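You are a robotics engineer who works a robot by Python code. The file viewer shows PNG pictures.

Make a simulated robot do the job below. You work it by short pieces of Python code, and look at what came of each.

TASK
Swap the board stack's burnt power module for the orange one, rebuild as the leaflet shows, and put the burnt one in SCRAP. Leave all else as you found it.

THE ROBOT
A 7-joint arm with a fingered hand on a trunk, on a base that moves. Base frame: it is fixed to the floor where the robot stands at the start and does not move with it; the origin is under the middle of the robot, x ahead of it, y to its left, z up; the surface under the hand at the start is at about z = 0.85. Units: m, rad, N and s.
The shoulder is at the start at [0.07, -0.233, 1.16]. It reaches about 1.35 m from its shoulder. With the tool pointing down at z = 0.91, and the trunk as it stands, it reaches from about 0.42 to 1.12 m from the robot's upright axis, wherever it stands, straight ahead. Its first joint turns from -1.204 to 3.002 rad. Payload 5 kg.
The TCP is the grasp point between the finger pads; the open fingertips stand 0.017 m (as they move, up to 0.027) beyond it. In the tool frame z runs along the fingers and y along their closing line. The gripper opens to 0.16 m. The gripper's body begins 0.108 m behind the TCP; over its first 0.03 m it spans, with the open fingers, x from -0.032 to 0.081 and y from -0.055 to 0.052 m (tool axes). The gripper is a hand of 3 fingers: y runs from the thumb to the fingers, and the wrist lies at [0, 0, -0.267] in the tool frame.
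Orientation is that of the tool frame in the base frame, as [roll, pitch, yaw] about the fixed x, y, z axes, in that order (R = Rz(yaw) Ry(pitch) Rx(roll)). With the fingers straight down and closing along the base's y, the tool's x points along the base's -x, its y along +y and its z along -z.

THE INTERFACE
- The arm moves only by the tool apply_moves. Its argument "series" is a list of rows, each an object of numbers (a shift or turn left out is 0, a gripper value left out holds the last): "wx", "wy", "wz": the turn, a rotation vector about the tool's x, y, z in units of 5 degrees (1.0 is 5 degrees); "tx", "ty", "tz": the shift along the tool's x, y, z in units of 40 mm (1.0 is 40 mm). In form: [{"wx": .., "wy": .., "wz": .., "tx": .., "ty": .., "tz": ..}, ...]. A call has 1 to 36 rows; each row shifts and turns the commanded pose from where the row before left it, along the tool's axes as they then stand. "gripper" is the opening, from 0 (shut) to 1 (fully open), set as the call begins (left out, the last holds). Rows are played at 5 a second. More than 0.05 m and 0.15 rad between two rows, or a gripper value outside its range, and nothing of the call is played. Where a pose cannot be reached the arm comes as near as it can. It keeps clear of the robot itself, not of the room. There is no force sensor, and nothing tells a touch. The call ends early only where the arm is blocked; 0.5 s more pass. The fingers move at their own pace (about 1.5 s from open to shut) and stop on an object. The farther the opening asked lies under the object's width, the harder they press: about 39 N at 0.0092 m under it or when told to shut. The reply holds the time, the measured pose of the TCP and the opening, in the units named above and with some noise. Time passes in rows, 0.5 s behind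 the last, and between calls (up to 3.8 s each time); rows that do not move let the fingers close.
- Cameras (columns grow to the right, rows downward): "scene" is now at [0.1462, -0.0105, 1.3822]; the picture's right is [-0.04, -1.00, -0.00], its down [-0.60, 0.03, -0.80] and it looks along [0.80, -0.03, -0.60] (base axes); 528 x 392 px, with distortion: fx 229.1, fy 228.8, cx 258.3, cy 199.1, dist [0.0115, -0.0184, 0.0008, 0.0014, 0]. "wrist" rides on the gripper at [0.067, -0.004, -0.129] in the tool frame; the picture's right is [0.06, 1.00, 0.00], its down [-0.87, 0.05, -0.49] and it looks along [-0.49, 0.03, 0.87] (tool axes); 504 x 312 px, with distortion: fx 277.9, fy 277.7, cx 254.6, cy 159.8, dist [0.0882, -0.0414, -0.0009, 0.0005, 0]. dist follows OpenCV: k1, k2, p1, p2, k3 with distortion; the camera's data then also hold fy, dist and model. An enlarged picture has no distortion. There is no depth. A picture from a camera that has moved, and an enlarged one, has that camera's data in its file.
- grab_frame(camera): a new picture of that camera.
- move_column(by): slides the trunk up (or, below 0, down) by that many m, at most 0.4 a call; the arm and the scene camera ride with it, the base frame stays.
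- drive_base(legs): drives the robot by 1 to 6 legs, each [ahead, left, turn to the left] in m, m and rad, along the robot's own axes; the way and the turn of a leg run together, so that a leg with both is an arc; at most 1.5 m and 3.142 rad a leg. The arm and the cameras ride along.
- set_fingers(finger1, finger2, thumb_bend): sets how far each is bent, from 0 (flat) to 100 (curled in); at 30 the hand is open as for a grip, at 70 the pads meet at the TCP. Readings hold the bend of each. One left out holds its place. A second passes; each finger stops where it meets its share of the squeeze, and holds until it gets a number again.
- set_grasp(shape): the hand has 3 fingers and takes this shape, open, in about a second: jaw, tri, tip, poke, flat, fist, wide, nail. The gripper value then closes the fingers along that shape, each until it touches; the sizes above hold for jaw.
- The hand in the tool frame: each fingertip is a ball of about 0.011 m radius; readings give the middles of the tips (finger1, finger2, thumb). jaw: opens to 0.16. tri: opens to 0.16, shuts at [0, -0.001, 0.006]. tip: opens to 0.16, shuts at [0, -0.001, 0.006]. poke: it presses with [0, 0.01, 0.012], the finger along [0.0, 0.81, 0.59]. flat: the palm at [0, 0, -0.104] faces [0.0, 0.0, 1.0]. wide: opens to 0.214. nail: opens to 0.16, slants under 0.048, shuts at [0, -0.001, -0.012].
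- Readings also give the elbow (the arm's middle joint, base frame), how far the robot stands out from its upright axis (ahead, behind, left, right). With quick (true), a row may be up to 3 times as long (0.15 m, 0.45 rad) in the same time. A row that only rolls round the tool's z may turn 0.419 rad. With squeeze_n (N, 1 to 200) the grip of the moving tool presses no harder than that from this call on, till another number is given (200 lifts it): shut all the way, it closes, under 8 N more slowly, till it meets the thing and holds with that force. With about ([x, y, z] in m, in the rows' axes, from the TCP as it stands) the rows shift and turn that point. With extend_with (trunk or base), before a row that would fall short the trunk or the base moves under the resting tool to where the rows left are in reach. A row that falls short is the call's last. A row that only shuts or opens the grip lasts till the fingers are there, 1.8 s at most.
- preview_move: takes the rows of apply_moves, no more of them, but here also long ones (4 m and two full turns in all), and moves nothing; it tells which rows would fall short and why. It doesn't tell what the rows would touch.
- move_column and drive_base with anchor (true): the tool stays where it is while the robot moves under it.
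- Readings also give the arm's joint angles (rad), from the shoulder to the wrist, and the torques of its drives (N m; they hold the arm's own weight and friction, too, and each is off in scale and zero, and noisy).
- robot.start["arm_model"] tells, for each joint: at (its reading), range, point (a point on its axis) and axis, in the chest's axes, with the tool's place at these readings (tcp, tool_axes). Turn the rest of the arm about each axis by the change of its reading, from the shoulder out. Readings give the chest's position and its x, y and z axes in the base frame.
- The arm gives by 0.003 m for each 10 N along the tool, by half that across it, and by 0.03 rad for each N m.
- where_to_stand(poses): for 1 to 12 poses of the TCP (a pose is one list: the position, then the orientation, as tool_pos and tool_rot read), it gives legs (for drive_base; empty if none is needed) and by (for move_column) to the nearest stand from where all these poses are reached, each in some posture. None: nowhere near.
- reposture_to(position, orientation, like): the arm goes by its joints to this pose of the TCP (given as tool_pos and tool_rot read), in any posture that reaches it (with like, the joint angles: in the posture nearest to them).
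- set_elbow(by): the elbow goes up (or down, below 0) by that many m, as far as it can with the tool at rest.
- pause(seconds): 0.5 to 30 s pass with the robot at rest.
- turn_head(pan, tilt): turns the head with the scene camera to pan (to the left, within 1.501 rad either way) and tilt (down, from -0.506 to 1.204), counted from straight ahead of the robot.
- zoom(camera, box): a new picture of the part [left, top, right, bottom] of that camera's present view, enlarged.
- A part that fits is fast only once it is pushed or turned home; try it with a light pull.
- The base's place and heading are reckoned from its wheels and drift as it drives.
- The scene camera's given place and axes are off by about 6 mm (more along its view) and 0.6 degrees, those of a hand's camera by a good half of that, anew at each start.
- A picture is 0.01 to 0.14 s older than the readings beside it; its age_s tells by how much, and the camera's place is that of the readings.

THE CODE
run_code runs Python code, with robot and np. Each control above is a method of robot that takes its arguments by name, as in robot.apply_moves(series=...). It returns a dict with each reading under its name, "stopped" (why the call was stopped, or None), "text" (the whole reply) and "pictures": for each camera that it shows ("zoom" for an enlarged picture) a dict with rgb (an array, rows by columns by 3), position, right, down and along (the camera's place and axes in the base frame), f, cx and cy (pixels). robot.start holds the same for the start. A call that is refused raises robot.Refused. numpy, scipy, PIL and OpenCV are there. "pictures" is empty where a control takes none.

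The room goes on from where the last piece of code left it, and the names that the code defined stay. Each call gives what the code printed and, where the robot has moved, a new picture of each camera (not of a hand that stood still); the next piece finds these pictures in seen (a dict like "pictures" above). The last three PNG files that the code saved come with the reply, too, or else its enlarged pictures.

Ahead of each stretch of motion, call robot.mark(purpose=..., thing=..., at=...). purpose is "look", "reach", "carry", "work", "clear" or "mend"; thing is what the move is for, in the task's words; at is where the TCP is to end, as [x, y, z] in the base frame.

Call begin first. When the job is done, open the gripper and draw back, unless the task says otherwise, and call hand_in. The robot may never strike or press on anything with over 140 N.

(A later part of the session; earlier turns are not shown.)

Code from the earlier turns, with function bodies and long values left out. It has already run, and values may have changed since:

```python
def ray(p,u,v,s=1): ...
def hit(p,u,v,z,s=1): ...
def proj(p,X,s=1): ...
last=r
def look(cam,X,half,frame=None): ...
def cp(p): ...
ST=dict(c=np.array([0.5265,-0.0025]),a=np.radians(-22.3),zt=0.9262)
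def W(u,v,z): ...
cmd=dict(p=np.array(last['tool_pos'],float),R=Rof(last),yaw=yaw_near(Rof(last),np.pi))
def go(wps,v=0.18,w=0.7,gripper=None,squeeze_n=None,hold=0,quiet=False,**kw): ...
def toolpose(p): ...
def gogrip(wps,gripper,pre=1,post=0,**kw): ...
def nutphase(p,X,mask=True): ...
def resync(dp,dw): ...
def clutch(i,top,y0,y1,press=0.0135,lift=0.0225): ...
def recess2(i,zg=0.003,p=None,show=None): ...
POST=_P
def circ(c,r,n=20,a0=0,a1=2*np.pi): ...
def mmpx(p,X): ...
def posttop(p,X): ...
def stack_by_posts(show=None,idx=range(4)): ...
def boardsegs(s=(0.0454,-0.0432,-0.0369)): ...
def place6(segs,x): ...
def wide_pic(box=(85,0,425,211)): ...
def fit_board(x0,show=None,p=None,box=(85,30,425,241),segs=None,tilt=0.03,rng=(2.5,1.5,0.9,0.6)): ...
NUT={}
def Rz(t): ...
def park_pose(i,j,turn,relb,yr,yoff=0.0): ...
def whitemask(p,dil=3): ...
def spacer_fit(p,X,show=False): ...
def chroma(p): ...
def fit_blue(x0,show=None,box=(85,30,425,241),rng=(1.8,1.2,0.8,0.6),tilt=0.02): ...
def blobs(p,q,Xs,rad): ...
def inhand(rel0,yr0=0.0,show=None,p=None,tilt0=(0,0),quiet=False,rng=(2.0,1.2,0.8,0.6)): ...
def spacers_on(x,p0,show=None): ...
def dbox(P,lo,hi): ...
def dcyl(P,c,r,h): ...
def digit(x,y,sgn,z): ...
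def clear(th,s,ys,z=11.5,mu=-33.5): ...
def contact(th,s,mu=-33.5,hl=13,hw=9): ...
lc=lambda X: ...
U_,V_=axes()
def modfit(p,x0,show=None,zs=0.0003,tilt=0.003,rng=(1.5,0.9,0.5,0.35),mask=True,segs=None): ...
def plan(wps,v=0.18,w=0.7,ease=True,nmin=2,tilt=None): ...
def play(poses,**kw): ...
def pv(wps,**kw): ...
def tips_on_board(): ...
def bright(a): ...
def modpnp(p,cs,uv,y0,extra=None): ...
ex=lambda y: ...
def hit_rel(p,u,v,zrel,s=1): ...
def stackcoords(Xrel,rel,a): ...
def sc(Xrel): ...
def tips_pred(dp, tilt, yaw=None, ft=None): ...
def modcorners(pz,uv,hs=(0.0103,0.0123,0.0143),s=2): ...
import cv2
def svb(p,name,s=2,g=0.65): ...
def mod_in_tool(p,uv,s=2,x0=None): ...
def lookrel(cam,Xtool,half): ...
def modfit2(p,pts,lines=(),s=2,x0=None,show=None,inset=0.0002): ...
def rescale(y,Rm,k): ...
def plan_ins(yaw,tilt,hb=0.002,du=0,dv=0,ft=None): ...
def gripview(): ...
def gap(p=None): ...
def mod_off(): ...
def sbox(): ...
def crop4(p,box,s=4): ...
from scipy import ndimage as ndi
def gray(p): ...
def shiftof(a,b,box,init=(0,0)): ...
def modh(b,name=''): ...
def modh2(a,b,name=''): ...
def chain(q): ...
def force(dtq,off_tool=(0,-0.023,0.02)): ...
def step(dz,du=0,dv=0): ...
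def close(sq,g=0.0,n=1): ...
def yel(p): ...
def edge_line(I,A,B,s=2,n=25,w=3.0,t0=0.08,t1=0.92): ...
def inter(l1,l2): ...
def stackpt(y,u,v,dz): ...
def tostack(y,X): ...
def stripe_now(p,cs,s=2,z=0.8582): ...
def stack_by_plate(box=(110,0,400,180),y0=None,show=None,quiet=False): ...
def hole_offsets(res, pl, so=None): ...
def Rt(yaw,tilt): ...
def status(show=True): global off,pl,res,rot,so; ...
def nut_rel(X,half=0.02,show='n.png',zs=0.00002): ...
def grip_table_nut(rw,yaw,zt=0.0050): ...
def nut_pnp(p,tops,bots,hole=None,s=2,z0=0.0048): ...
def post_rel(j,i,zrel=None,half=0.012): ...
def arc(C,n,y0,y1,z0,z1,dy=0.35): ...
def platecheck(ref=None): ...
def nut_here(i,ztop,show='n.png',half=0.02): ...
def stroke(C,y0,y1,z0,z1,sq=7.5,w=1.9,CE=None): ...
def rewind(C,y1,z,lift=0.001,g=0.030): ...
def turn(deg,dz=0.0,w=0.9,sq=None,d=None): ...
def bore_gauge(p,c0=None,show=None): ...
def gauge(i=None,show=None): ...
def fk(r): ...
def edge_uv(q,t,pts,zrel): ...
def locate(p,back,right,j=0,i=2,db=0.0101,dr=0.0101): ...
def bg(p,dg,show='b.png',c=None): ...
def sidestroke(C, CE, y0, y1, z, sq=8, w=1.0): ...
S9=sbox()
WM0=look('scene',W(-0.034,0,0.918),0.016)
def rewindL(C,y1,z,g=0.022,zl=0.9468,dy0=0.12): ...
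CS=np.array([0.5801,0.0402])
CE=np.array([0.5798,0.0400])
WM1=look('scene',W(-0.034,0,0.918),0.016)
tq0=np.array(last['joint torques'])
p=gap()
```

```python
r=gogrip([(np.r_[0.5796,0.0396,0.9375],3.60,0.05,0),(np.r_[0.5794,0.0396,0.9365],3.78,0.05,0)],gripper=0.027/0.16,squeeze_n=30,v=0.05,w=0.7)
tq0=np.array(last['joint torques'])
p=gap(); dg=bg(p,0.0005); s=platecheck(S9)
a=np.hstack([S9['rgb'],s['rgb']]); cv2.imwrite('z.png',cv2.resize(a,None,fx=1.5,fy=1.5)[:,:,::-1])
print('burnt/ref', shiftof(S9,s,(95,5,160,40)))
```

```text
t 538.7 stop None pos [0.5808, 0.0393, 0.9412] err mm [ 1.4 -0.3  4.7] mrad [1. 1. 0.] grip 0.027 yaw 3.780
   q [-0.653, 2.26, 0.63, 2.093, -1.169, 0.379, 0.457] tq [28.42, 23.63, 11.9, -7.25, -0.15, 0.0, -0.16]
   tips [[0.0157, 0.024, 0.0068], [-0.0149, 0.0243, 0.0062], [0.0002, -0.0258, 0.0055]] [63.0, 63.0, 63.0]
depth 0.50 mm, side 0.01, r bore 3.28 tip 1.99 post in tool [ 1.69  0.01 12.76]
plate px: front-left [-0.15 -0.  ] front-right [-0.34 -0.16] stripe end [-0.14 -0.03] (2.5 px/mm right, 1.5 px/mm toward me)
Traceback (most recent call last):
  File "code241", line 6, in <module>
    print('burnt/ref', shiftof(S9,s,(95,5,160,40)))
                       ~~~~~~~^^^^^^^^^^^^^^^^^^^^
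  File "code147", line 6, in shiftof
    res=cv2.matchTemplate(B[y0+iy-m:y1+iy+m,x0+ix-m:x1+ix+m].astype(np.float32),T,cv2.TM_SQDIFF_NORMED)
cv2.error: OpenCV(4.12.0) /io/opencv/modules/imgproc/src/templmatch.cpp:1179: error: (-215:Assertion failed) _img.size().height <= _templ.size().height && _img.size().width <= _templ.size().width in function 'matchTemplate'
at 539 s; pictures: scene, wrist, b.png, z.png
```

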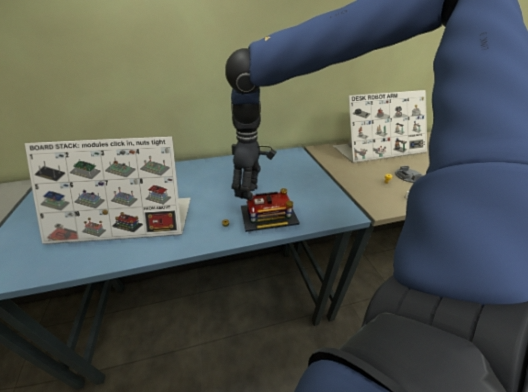

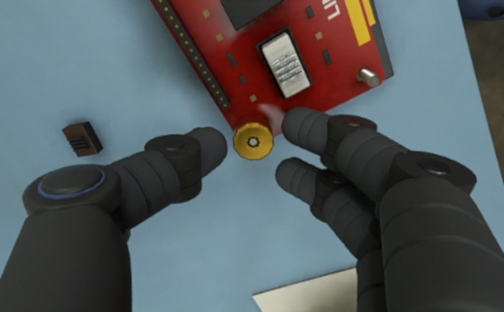

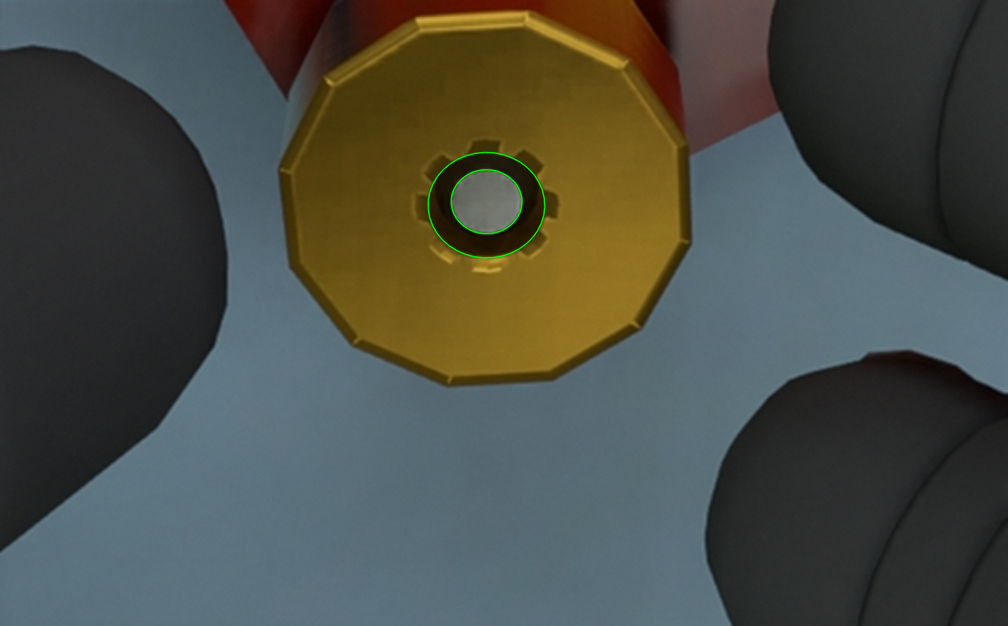

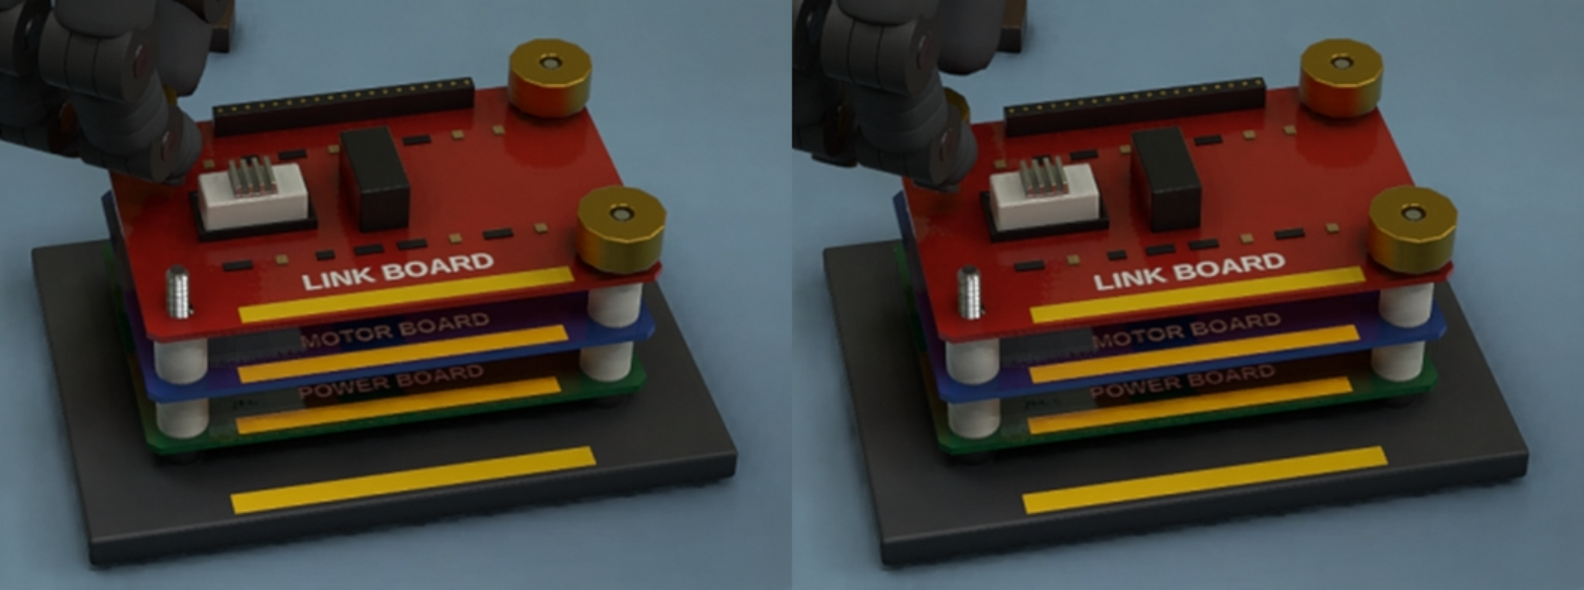

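```python
N0=np.array(NUT[0]); print(N0)
robot.mark(purpose='reach',thing='front-left nut',at=[float(N0[0]),float(N0[1]),0.867])
p0=cmd['p'].copy()
r=go([(p0+[0,0,0.020],3.80,0.12,0),(np.array([0.575,0.075,0.962]),4.2,0.18,0),(np.r_[N0[0]+0.002,N0[1]-0.012,0.945],5.1,0.18,0),(np.r_[N0[:2],0.92],5.4,0.15,0),(np.r_[N0[:2],0.892],5.45,0.1,0)],v=0.18,w=1.2,gripper=0.030/0.16,squeeze_n=30)
rw,pn=nut_rel(np.r_[N0[:2],0.8652])
```

```text
[0.5619 0.1426 0.8652]
t 541.2 stop None pos [0.564, 0.1435, 0.8962] err mm [2.1 0.9 4.2] mrad [1. 0. 2.] grip 0.0292 yaw 5.450
   q [-0.764, 2.409, 0.691, 2.176, -1.031, 0.312, -0.967] tq [31.08, 15.98, 10.84, -6.42, -0.11, -0.15, -0.18]
   tips [[0.0159, 0.025, 0.0067], [-0.0151, 0.0244, 0.0066], [0.0003, -0.0275, 0.0056]] [63.0, 63.0, 62.0]
nut-tool mm [ -0.5   -2.14 -30.25] in tool [ 1.22  1.73 30.25] fit 0.56 94
at 541 s; pictures: scene, wrist, n.png
```

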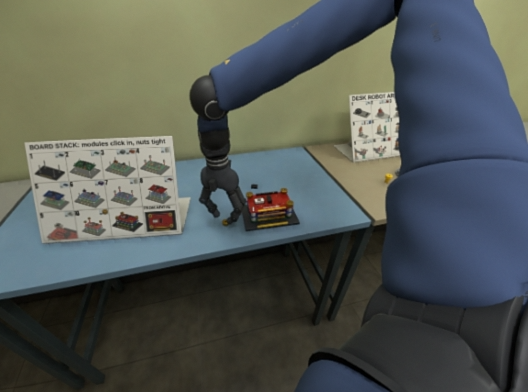

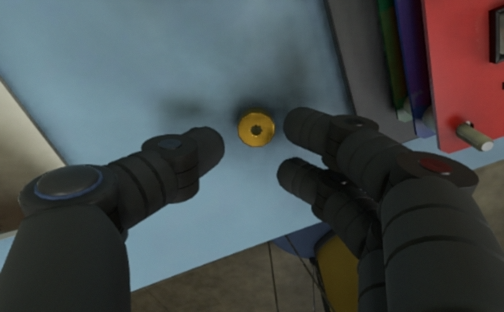

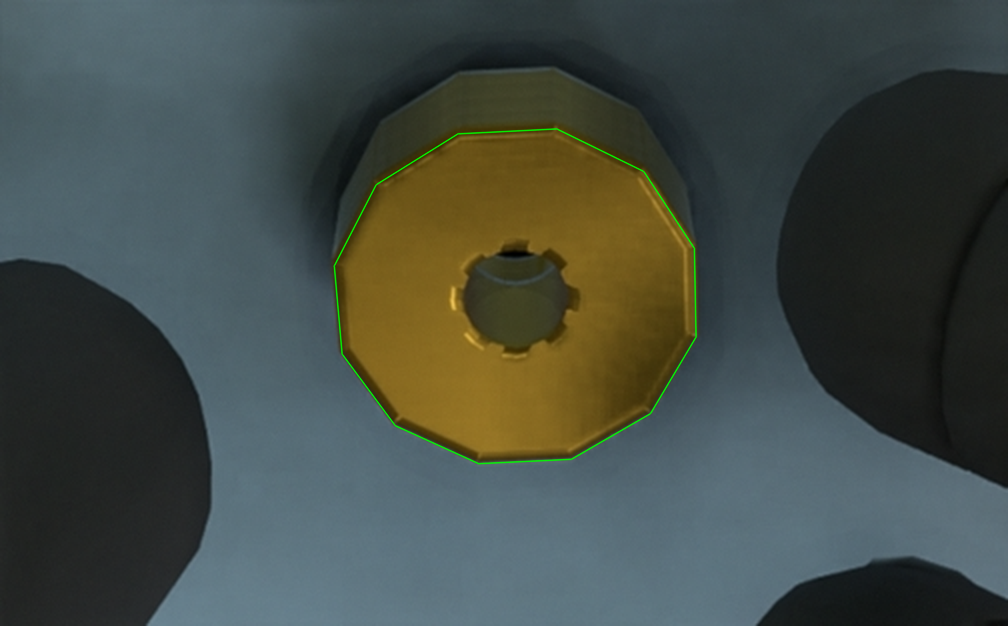

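```python
w=robot.grab_frame(camera='wrist')['pictures']['wrist']; w['cam']='wrist'
t,Rr=toolpose(w); q=cp(w)
ptn=t+rw+[0,0,0.0052]
for uv in ((351,121),(432,165)):
    o,dd=ray(q,*uv); o=Rr.T@(o-t); dd=Rr.T@dd; X=o+dd*(0.027-o[0])/dd[0]
    for xx in (0.027,-0.027):
        Y=ptn+Rr@np.array([xx,X[1],X[2]]); d=Y-np.r_[ST['c'],0]
        print((X*1000).round(0),'stack u,v,z',round(d@U_*1000),round(d@V_*1000),round(Y[2],3))
```

```text
[ 27.  43. -13.] stack u,v,z -98 -13 0.883
[ 27.  43. -13.] stack u,v,z -122 -61 0.883
[ 27.  58. -50.] stack u,v,z -84 -20 0.92
[ 27.  58. -50.] stack u,v,z -108 -68 0.92
at 541 s; pictures: none, as the robot has not moved
```

```python
yaw=5.95
pt=cmd['p']+rw-Rt(yaw,0)@np.array([0,0.0007,0.0050])
r=go([(pt+[0,0,0.013],yaw,0.08,0),(pt,yaw,0.04,0)],v=0.08,w=1.2)
pg=gap(); svb(pg,'z.png',2)
r=close(7.5)
p=gap(); svb(p,'g.png',2); print(toolpose(p)[0])
```

```text
t 542.4 stop None pos [0.5628, 0.1408, 0.8701] err mm [ 1.2 -0.3  3.3] mrad [-2. -0. -2.] grip 0.0292 yaw 5.950
   q [-0.787, 2.424, 0.651, 2.176, -0.984, 0.272, -1.461] tq [32.48, 15.63, 10.75, -5.37, -0.1, -0.16, -0.16]
   tips [[0.0159, 0.025, 0.0067], [-0.0151, 0.0244, 0.0066], [0.0003, -0.0275, 0.0056]] [63.0, 63.0, 62.0]
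t 543.9 stop None pos [0.5628, 0.1409, 0.8704] err mm [ 1.2 -0.2  3.6] mrad [-2. -2. -2.] grip 0.0099 yaw 5.950
   q [-0.787, 2.424, 0.651, 2.178, -0.984, 0.272, -1.459] tq [31.82, 15.85, 10.75, -5.52, -0.2, -0.13, -0.2]
   tips [[0.0151, 0.0153, 0.0061], [-0.015, 0.0158, 0.0075], [0.0003, -0.0192, 0.0058]] [68.0, 67.0, 67.0]
[0.5627 0.1418 0.8716]
at 544 s; pictures: scene, wrist, z.png, g.png
```

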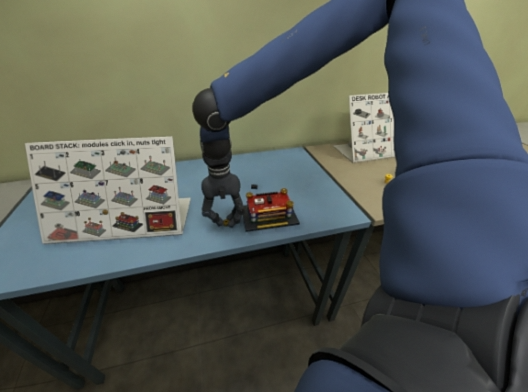

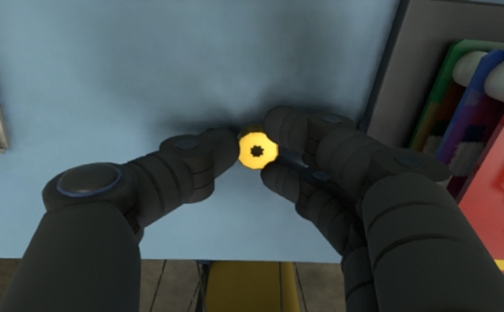

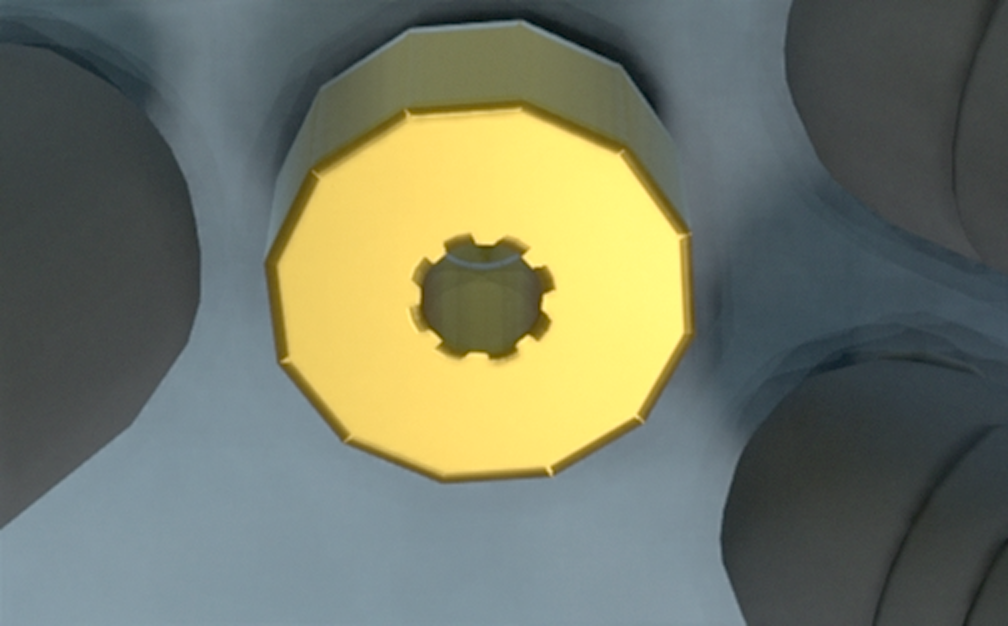

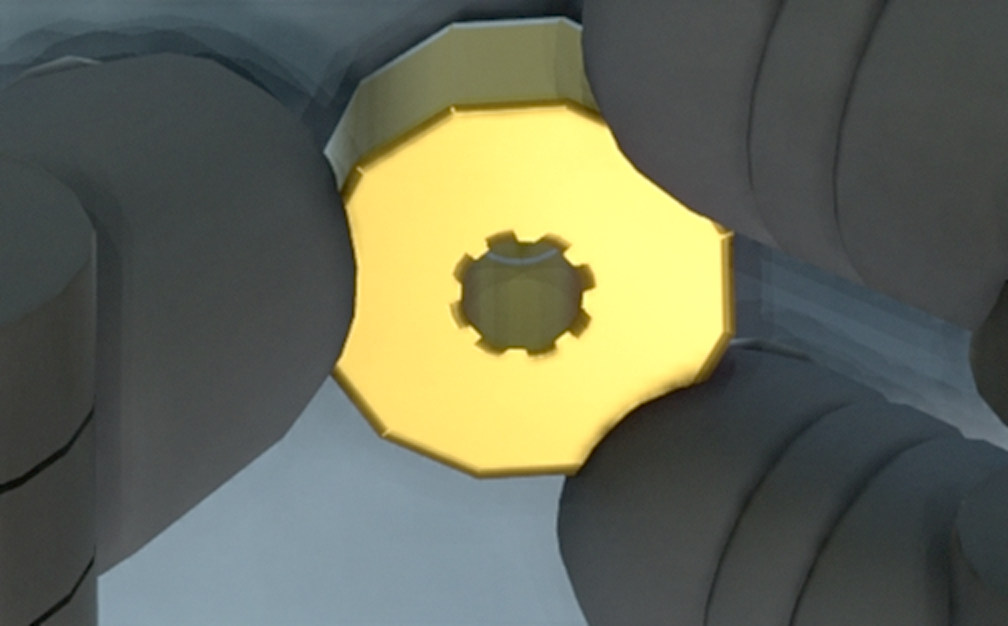

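```python
t,Rr=toolpose(p)
Xh=hit(cp(p),522/2,295/2,t[2]-0.0053); NN=Rr.T@(Xh-t); print('nut hole in tool',(NN*1000).round(2))
ph=np.r_[np.array(POST[0])[:2]+[-0.0003,-0.0003]-(Rt(yaw,0)@np.r_[NN[:2],0])[:2],0.952]
robot.mark(purpose='carry',thing='front-left nut',at=[float(ph[0]),float(ph[1]),0.935])
r=go([(pt+[0,0,0.012],yaw,0.06,0),(np.r_[pt[0]-0.001,pt[1]-0.002,0.94],yaw,0.16,0),(np.r_[0.545,0.115,0.963],yaw,0.16,0),(ph+[0.004,0.007,0.009],yaw,0.12,0),(ph+[0,0,0.004],yaw,0.05,0),(ph,yaw,0.03,0)],v=0.16)
p=gap(); svb(p,'g.png',2)
w=robot.grab_frame(camera='wrist')['pictures']['wrist']; svb(w,'w.png',2,0.8)
pz=look('wrist',POST[0]+[0,0,-0.008],0.014); svb(pz,'z.png',2)
```

```text
nut hole in tool [-0.25  2.15  5.31]
t 546.0 stop None pos [0.5159, 0.0675, 0.9563] err mm [1.  0.4 4.3] mrad [ 0. -1. -2.] grip 0.0108 yaw 5.950
   q [-0.539, 2.271, 0.588, 2.255, -1.127, 0.393, -1.573] tq [25.1, 24.8, 10.98, -7.21, -0.24, -0.14, -0.17]
   tips [[0.0153, 0.0141, 0.0064], [-0.0147, 0.0147, 0.0068], [0.0002, -0.0178, 0.0047]] [68.0, 67.0, 67.0]
at 546 s; pictures: scene, wrist, g.png, w.png, z.png
```

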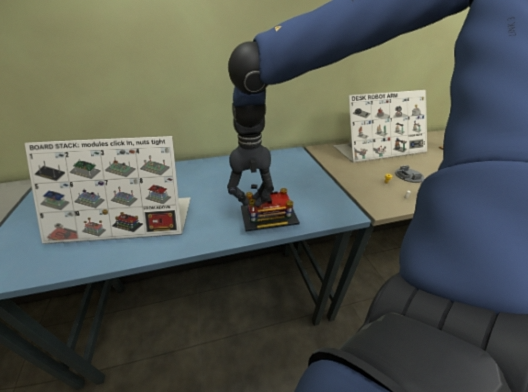

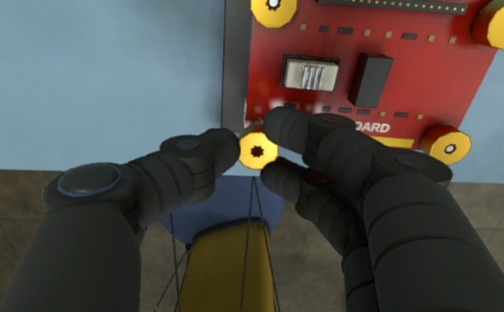

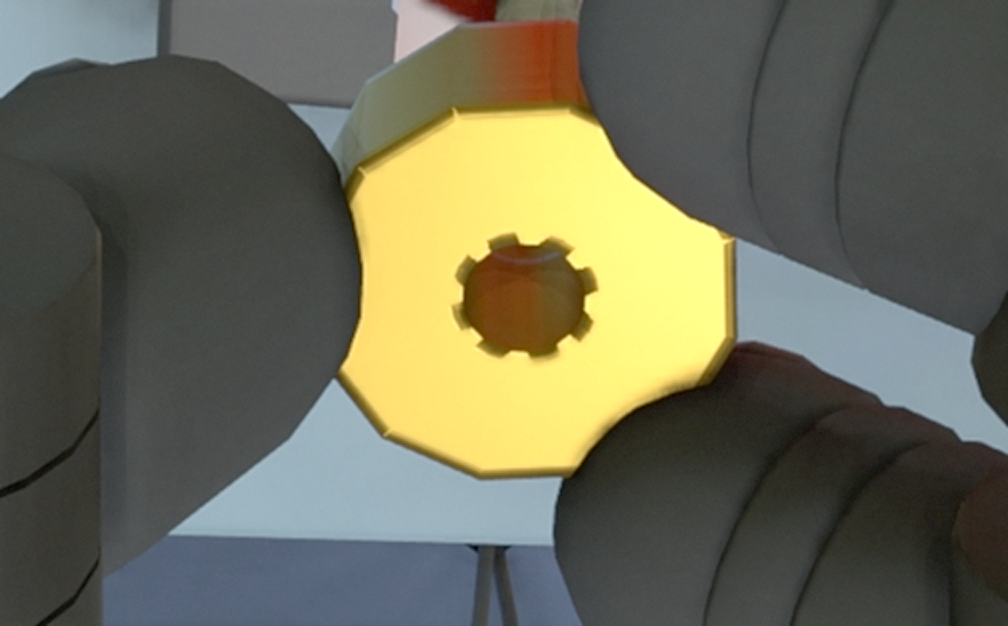

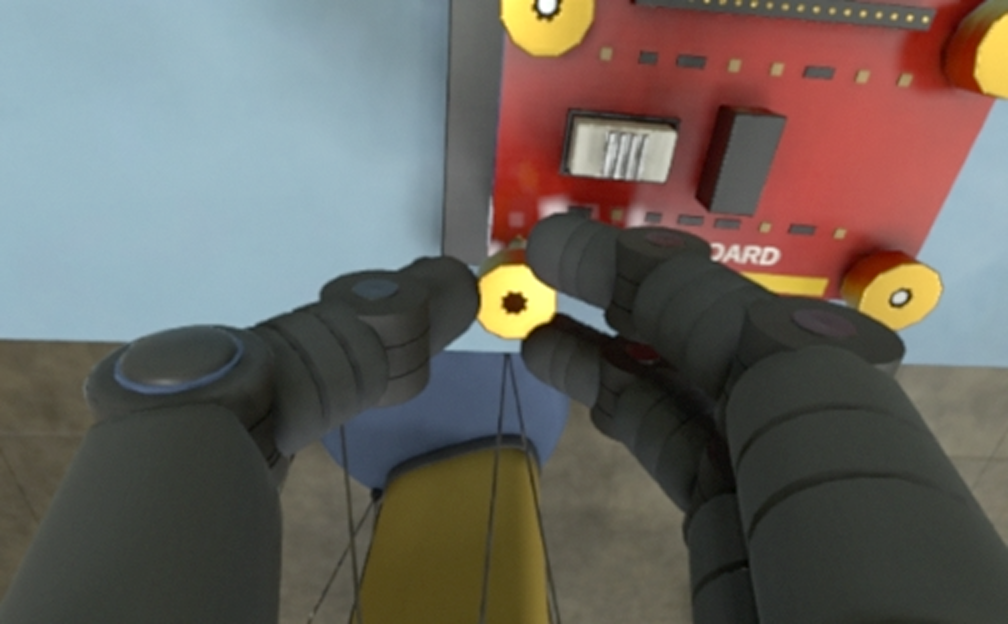

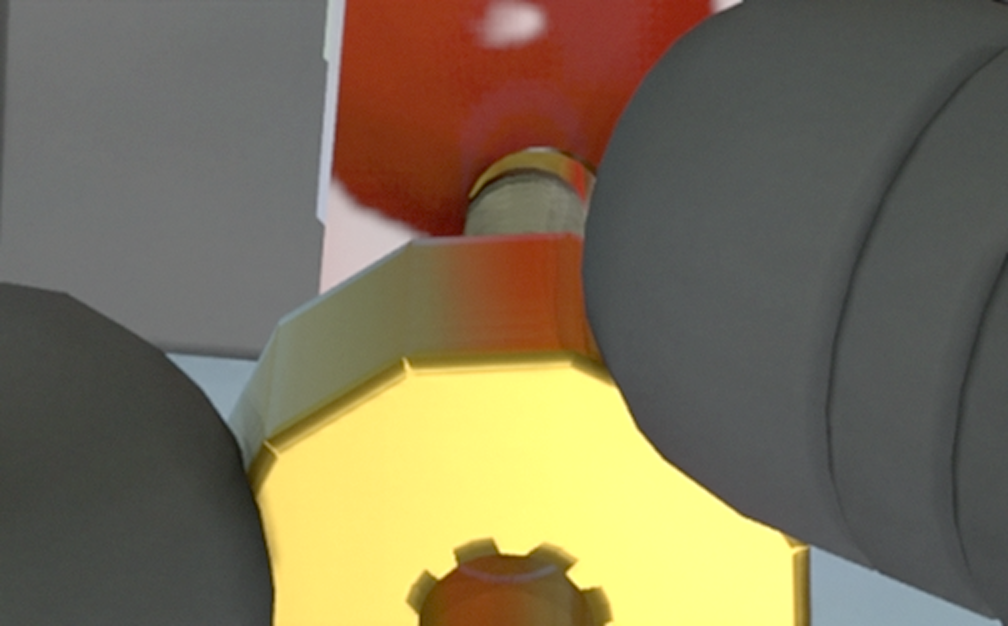

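```python
t,Rr=toolpose(pz); q=cp(pz); print(t,last['tool_pos'])
def tip_rel(j,i,zr,show='post.png'):
    pp=look('wrist',POST[j],0.012); im=pp['rgb'].astype(float); mx=im.max(2); mn=im.min(2)
    grey=ndi.binary_opening(((mx-mn)<0.25*mx)&(mn>90),iterations=2); lab,n=ndi.label(grey)
    cs=[(np.hypot(*(np.array(ndi.center_of_mass(lab==k))[::-1]-np.array(proj(cp(pp),POST[j])).ravel()[:2])),k) for k in range(1,n+1) if (lab==k).sum()>300]
    cy,cx=ndi.center_of_mass(lab==min(cs)[1]); t2,R2=toolpose(pp)
    o=pp['rgb'][:,:,::-1].copy(); cv2.drawMarker(o,(int(round(cx)),int(round(cy))),(0,255,0),cv2.MARKER_CROSS,10); cv2.imwrite(show,o)
    return [hit(cp(pp),cx,cy,t2[2]+z)-t2+np.array(POST[i])-np.array(POST[j]) for z in zr]
zs=np.array([-0.0425,-0.0435,-0.0445,-0.0455])
rels=tip_rel(1,0,zs+0.0143)
for zr,rel in zip(zs,rels):
    X=hit(q,529/2,232/2,t[2]+zr)
    print(zr,'foot',(Rr.T@(X-t)*1000).round(2),'by FR',(Rr.T@rel*1000).round(2))
Xh=hit(cp(p),524/2,298/2,t[2]-0.0051); NN=Rr.T@(Xh-t); print('nut hole in tool',(NN*1000).round(2))
```

```text
[0.5158 0.0676 0.956 ] [0.5159, 0.0675, 0.9563]
-0.0425 foot [ 0.88  3.48 42.51] by FR [ 0.81  1.94 28.21]
-0.0435 foot [ 0.48  3.52 43.51] by FR [ 0.34  2.74 29.21]
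-0.0445 foot [ 0.08  3.56 44.51] by FR [-0.12  3.53 30.21]
-0.0455 foot [-0.32  3.6  45.51] by FR [-0.58  4.32 31.21]
nut hole in tool [-0.32  2.26  5.1 ]
at 546 s; pictures: post.png
```

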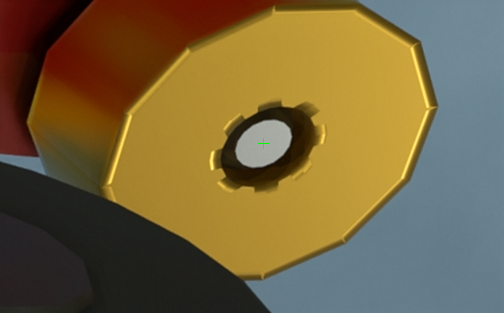

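```python
tq0=np.array(last['joint torques'])
d=cmd['R']@np.array([0.00035,0.0010,0])
r=go([(cmd['p']+d+[0,0,-0.004],yaw,0.03,0),(cmd['p']+d+[0,0,-0.0115],yaw,0.02,0)],v=0.03)
print('F',force(np.array(last['joint torques'])-tq0,(0,0,0.01)).round(1))
p=gap(); svb(p,'g.png',2)
t,Rr=toolpose(p); print(t)
zs=np.array([-0.017,-0.018,-0.019,-0.020]); 
for zr,rel in zip(zs,tip_rel(1,0,zs)): print(zr,'by FR',(Rr.T@rel*1000).round(2))
```

```text
t 547.1 stop None pos [0.5165, 0.0671, 0.9441] err mm [1.6 1.  3.6] mrad [-2. -2. -2.] grip 0.0108 yaw 5.950
   q [-0.555, 2.271, 0.579, 2.258, -1.115, 0.37, -1.571] tq [24.88, 23.74, 10.79, -7.46, -0.13, -0.13, -0.23]
   tips [[0.0153, 0.0141, 0.0064], [-0.0147, 0.0147, 0.0068], [0.0002, -0.0178, 0.0047]] [68.0, 67.0, 67.0]
F [-0.3  0.1 -0.7]
[0.5153 0.0664 0.9447]
-0.017 by FR [ 0.14  1.14 17.  ]
-0.018 by FR [-0.36  1.99 18.  ]
-0.019 by FR [-0.86  2.83 19.01]
-0.02 by FR [-1.36  3.68 20.01]
at 547 s; pictures: scene, wrist, g.png, post.png
```

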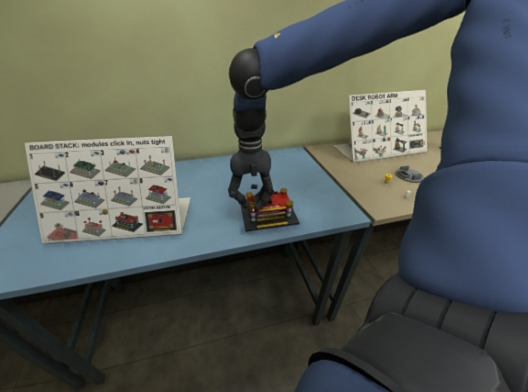

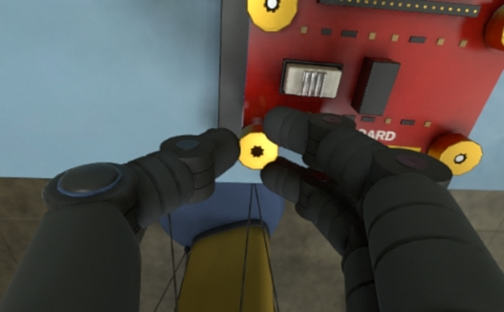

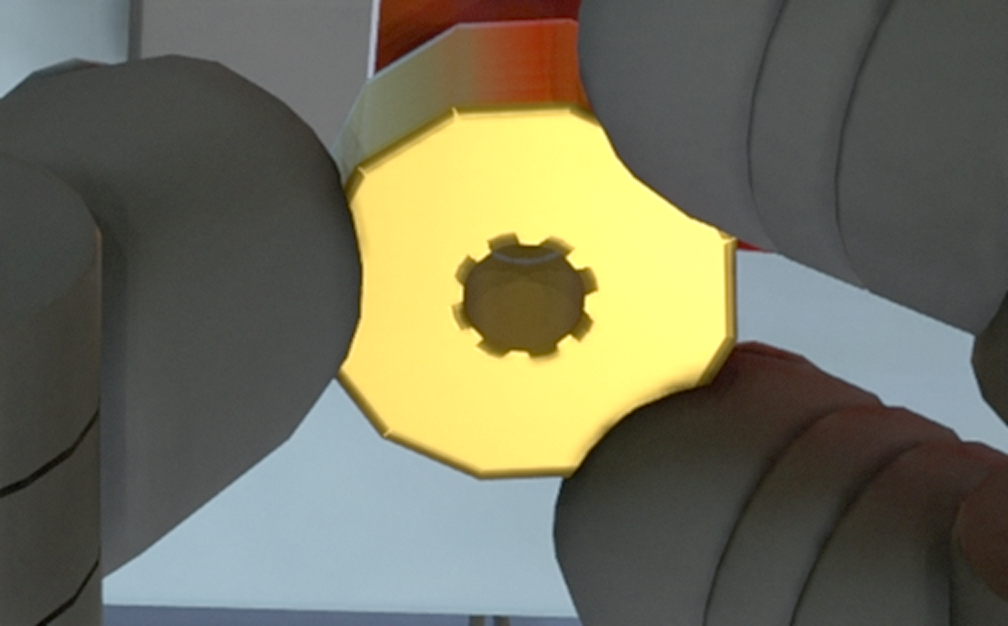

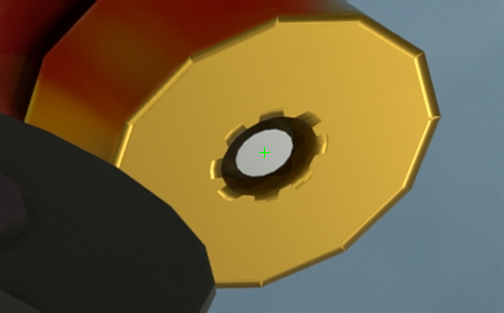

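```python
r=go([(cmd['p']+[0,0,-0.0092],yaw,0.02,0)],v=0.02)
F=force(np.array(last['joint torques'])-tq0,(0,0,0.01)); print('F',F.round(1),cmd['p'])
p=gap(); svb(p,'g.png',2)
try: dg=bg(p,0.0036)
except Exception as e: print(e)
```

```text
t 548.4 stop None pos [0.5158, 0.0671, 0.9359] err mm [0.9 1.  4.6] mrad [-2. -0. -2.] grip 0.011 yaw 5.950
   q [-0.569, 2.271, 0.576, 2.26, -1.107, 0.354, -1.567] tq [24.62, 23.39, 11.01, -7.23, 0.15, -0.15, -0.22]
   tips [[0.015, 0.0149, 0.0062], [-0.0147, 0.0147, 0.0068], [0.0002, -0.0178, 0.0047]] [68.0, 68.0, 67.0]
F [-1.1  0.1 -1.5] [0.5149 0.0661 0.9313]
depth 3.66 mm, side 0.02, r bore 3.42 tip 2.00 post in tool [-0.09  2.42  8.7 ]
at 548 s; pictures: scene, wrist, g.png, b.png
```

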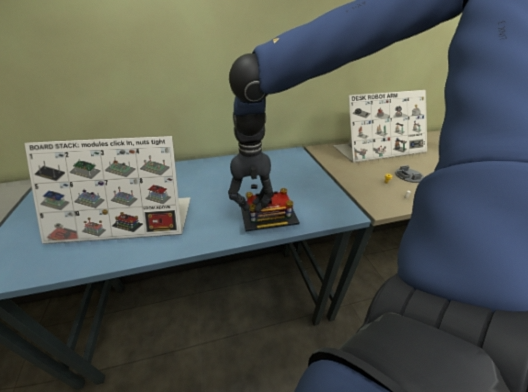

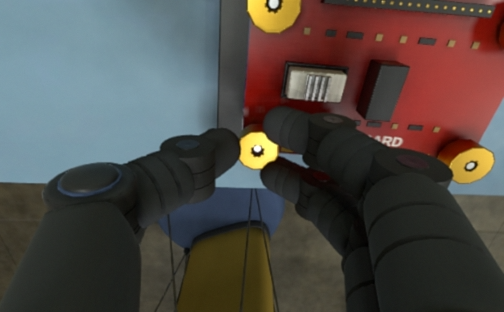

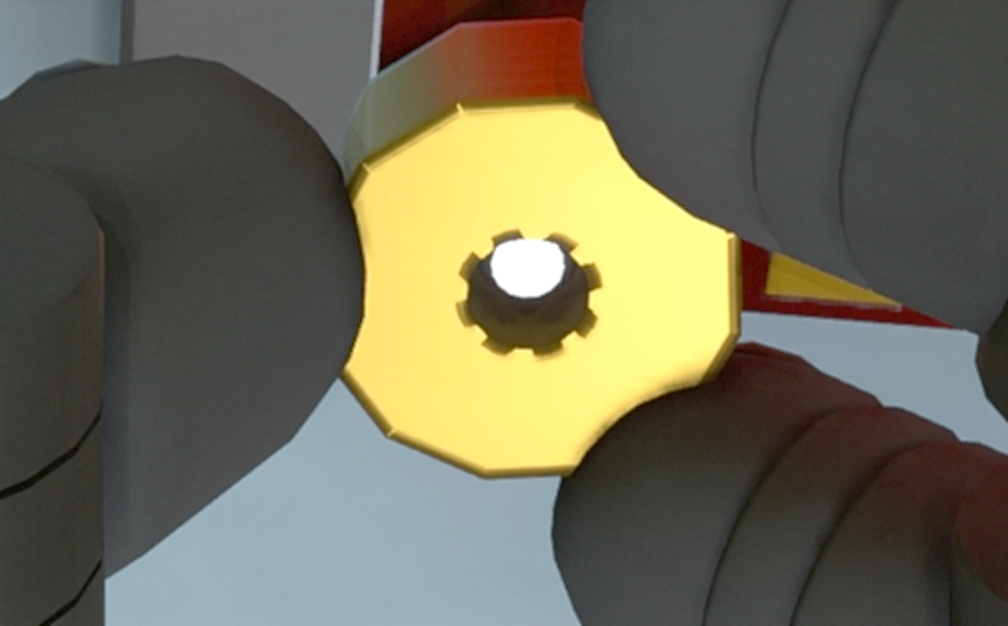

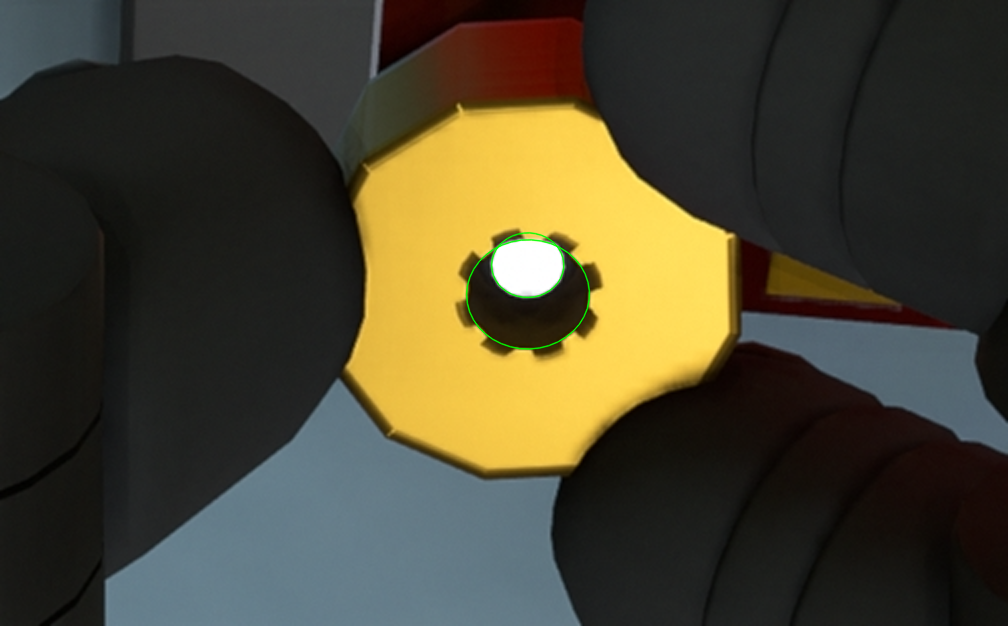

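```python
n0=np.array([-0.0001,0.0023])
C0=cmd['p']+0.0002*U_+cmd['R']@np.r_[n0,0]; print('C-POST',((C0-POST[0])*1000).round(2))
robot.mark(purpose='work',thing='front-left nut',at=[float(C0[0]),float(C0[1]),0.935])
S10=sbox()
r=go(arc(C0,n0,5.95,4.42,0.9313,0.9310),v=0.1,w=1.3)
print('F',force(np.array(last['joint torques'])-tq0,(0,0,0.01)).round(1))
p=gap(); dg=bg(p,0.0034)
def thumbward(C,y,d=0.0015): return np.array(C[:2])-(Rt(y,0)@np.array([0,d,0]))[:2]
y1=7.2
r=rewindL(thumbward(C0,y1),y1,0.9374,g=0.019,dy0=0.10)
tq0=np.array(last['joint torques'])
p=gap(); dg=bg(p,0.0034); print(last["joints allow a turn about the tool's z of"]); s=platecheck(S10)
```

```text
C-POST [-0.28 -1.74  4.42]
t 550.3 stop None pos [0.5172, 0.0635, 0.9349] err mm [1.  0.5 3.9] mrad [ 1.  1. -6.] grip 0.0098 yaw 4.420
   q [-0.6, 2.236, 0.628, 2.253, -1.159, 0.351, -0.052] tq [25.56, 24.18, 11.22, -7.26, -0.2, -0.28, -0.17]
   tips [[0.0148, 0.0147, 0.0069], [-0.0147, 0.0159, 0.0075], [0.0002, -0.0178, 0.0047]] [68.0, 67.0, 67.0]
F [-0.1  0.4  0.3]
depth 3.38 mm, side -0.02, r bore 3.39 tip 1.99 post in tool [0.08 2.48 8.55]
t 553.6 stop None pos [0.516, 0.0649, 0.9424] err mm [3.2 0.2 5. ] mrad [-2. -3. -5.] grip 0.0191 yaw 7.200
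   q [-0.529, 2.293, 0.529, 2.264, -1.072, 0.372, -2.815] tq [23.79, 23.78, 10.12, -7.09, -0.08, -0.11, -0.2]
   tips [[0.0155, 0.0199, 0.0065], [-0.0153, 0.0206, 0.0064], [0.0, -0.0218, 0.0051]] [65.0, 65.0, 65.0]
depth 3.39 mm, side 0.00, r bore 3.37 tip 1.96 post in tool [ 0.73  0.12 13.98]
[5.76, -0.175]
plate px: front-left [0.85 0.49] front-right [0.03 0.5 ] stripe end [0.15 0.52] (2.5 px/mm right, 1.5 px/mm toward me)
at 554 s; pictures: scene, wrist, b.png
```

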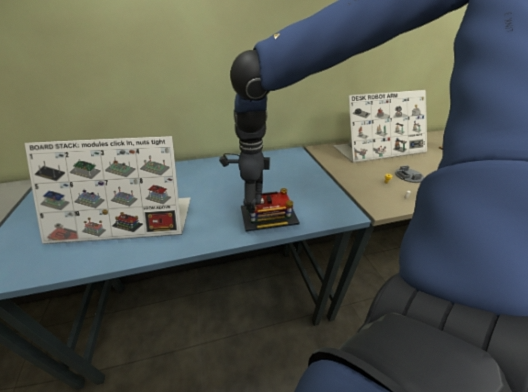

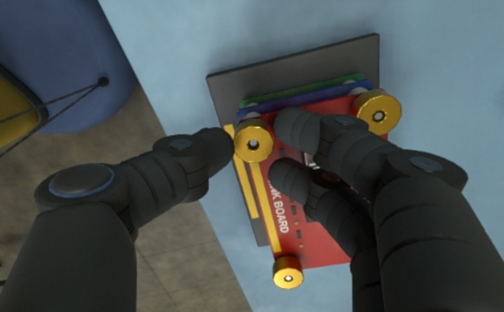

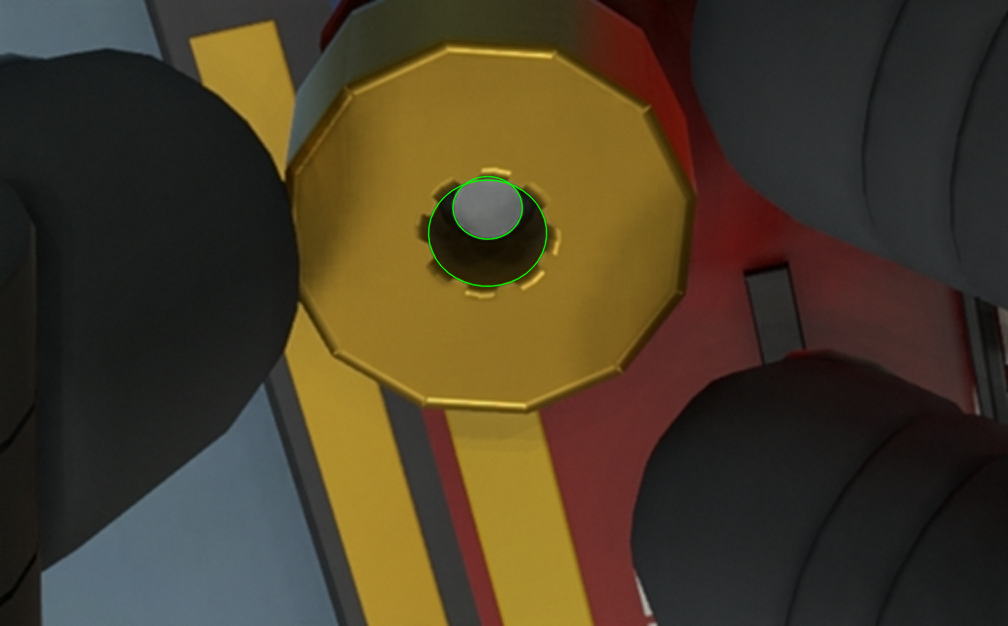

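```python
CS=np.array([0.5134,0.0646]); CE=np.array([0.5138,0.0642])
def backFL(y1,z,C=None,zl=0.9465):
    C=CS if C is None else C
    y0=cmd['yaw']; p0=cmd['p'].copy(); c=thumbward(C,y1,0.0007)
    gogrip([(np.r_[p0[:2],zl-0.001],y0+0.15,0.07,0),(np.r_[C[:2],zl],y0+0.8,0.1,0),(np.r_[c,zl],y1,0.1,0)],gripper=0.011/0.16,squeeze_n=30,v=0.1,w=1.9,quiet=True)
    return go([(np.r_[c,z],y1,0.04,0)],v=0.04,gripper=0.020/0.16)
stroke(CS,7.2,1.41,0.9370,0.9370,sq=7,w=1.9,CE=CE)
print(last["joints allow a turn about the tool's z of"])
pe=robot.grab_frame(camera='wrist')['pictures']['wrist']; svb(pe,'w.png',2,0.7)
r=backFL(7.29,0.9368)
tq0=np.array(last['joint torques'])
p=gap(); dg=bg(p,0.0025); s=platecheck(S10)
WM1=look('scene',W(-0.034,0,0.918),0.016)
cv2.imwrite('z.png',cv2.resize(np.hstack([WM0['rgb'],WM1['rgb']]),None,fx=1.5,fy=1.5)[:,:,::-1])
```

```text
t 558.0 stop None pos [0.5155, 0.0661, 0.9425] err mm [1.7 1.9 5.5] mrad [-3.  0. -1.] grip 0.0044 yaw 1.410
   q [-0.661, 2.187, 0.749, 2.253, -1.255, 0.349, 2.951] tq [22.07, 22.71, 9.96, -4.54, -0.08, 0.9, -0.33]
   tips [[0.0148, 0.0081, 0.0055], [-0.0143, 0.0092, 0.0061], [0.0002, -0.0126, 0.0029]] [71.0, 71.0, 68.0]
   F [ 0.  -3.8 -1.3]
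[0.0, -5.934]
t 563.5 stop None pos [0.5154, 0.0654, 0.9411] err mm [2.6 0.4 4.3] mrad [ 2.  1. -3.] grip 0.0187 yaw 7.290
   q [-0.503, 2.328, 0.473, 2.264, -1.016, 0.38, -2.901] tq [24.83, 23.55, 10.02, -7.6, -0.08, -0.14, -0.22]
   tips [[0.0149, 0.02, 0.0068], [-0.0154, 0.0198, 0.0074], [-0.0002, -0.0222, 0.0047]] [65.0, 65.0, 65.0]
depth 2.61 mm, side -0.00, r bore 3.39 tip 2.00 post in tool [-0.03  0.92 14.57]
plate px: front-left [1.12 1.18] front-right [0.05 1.32] stripe end [0.25 1.31] (2.5 px/mm right, 1.5 px/mm toward me)
at 564 s; pictures: scene, wrist, w.png, b.png, z.png
```

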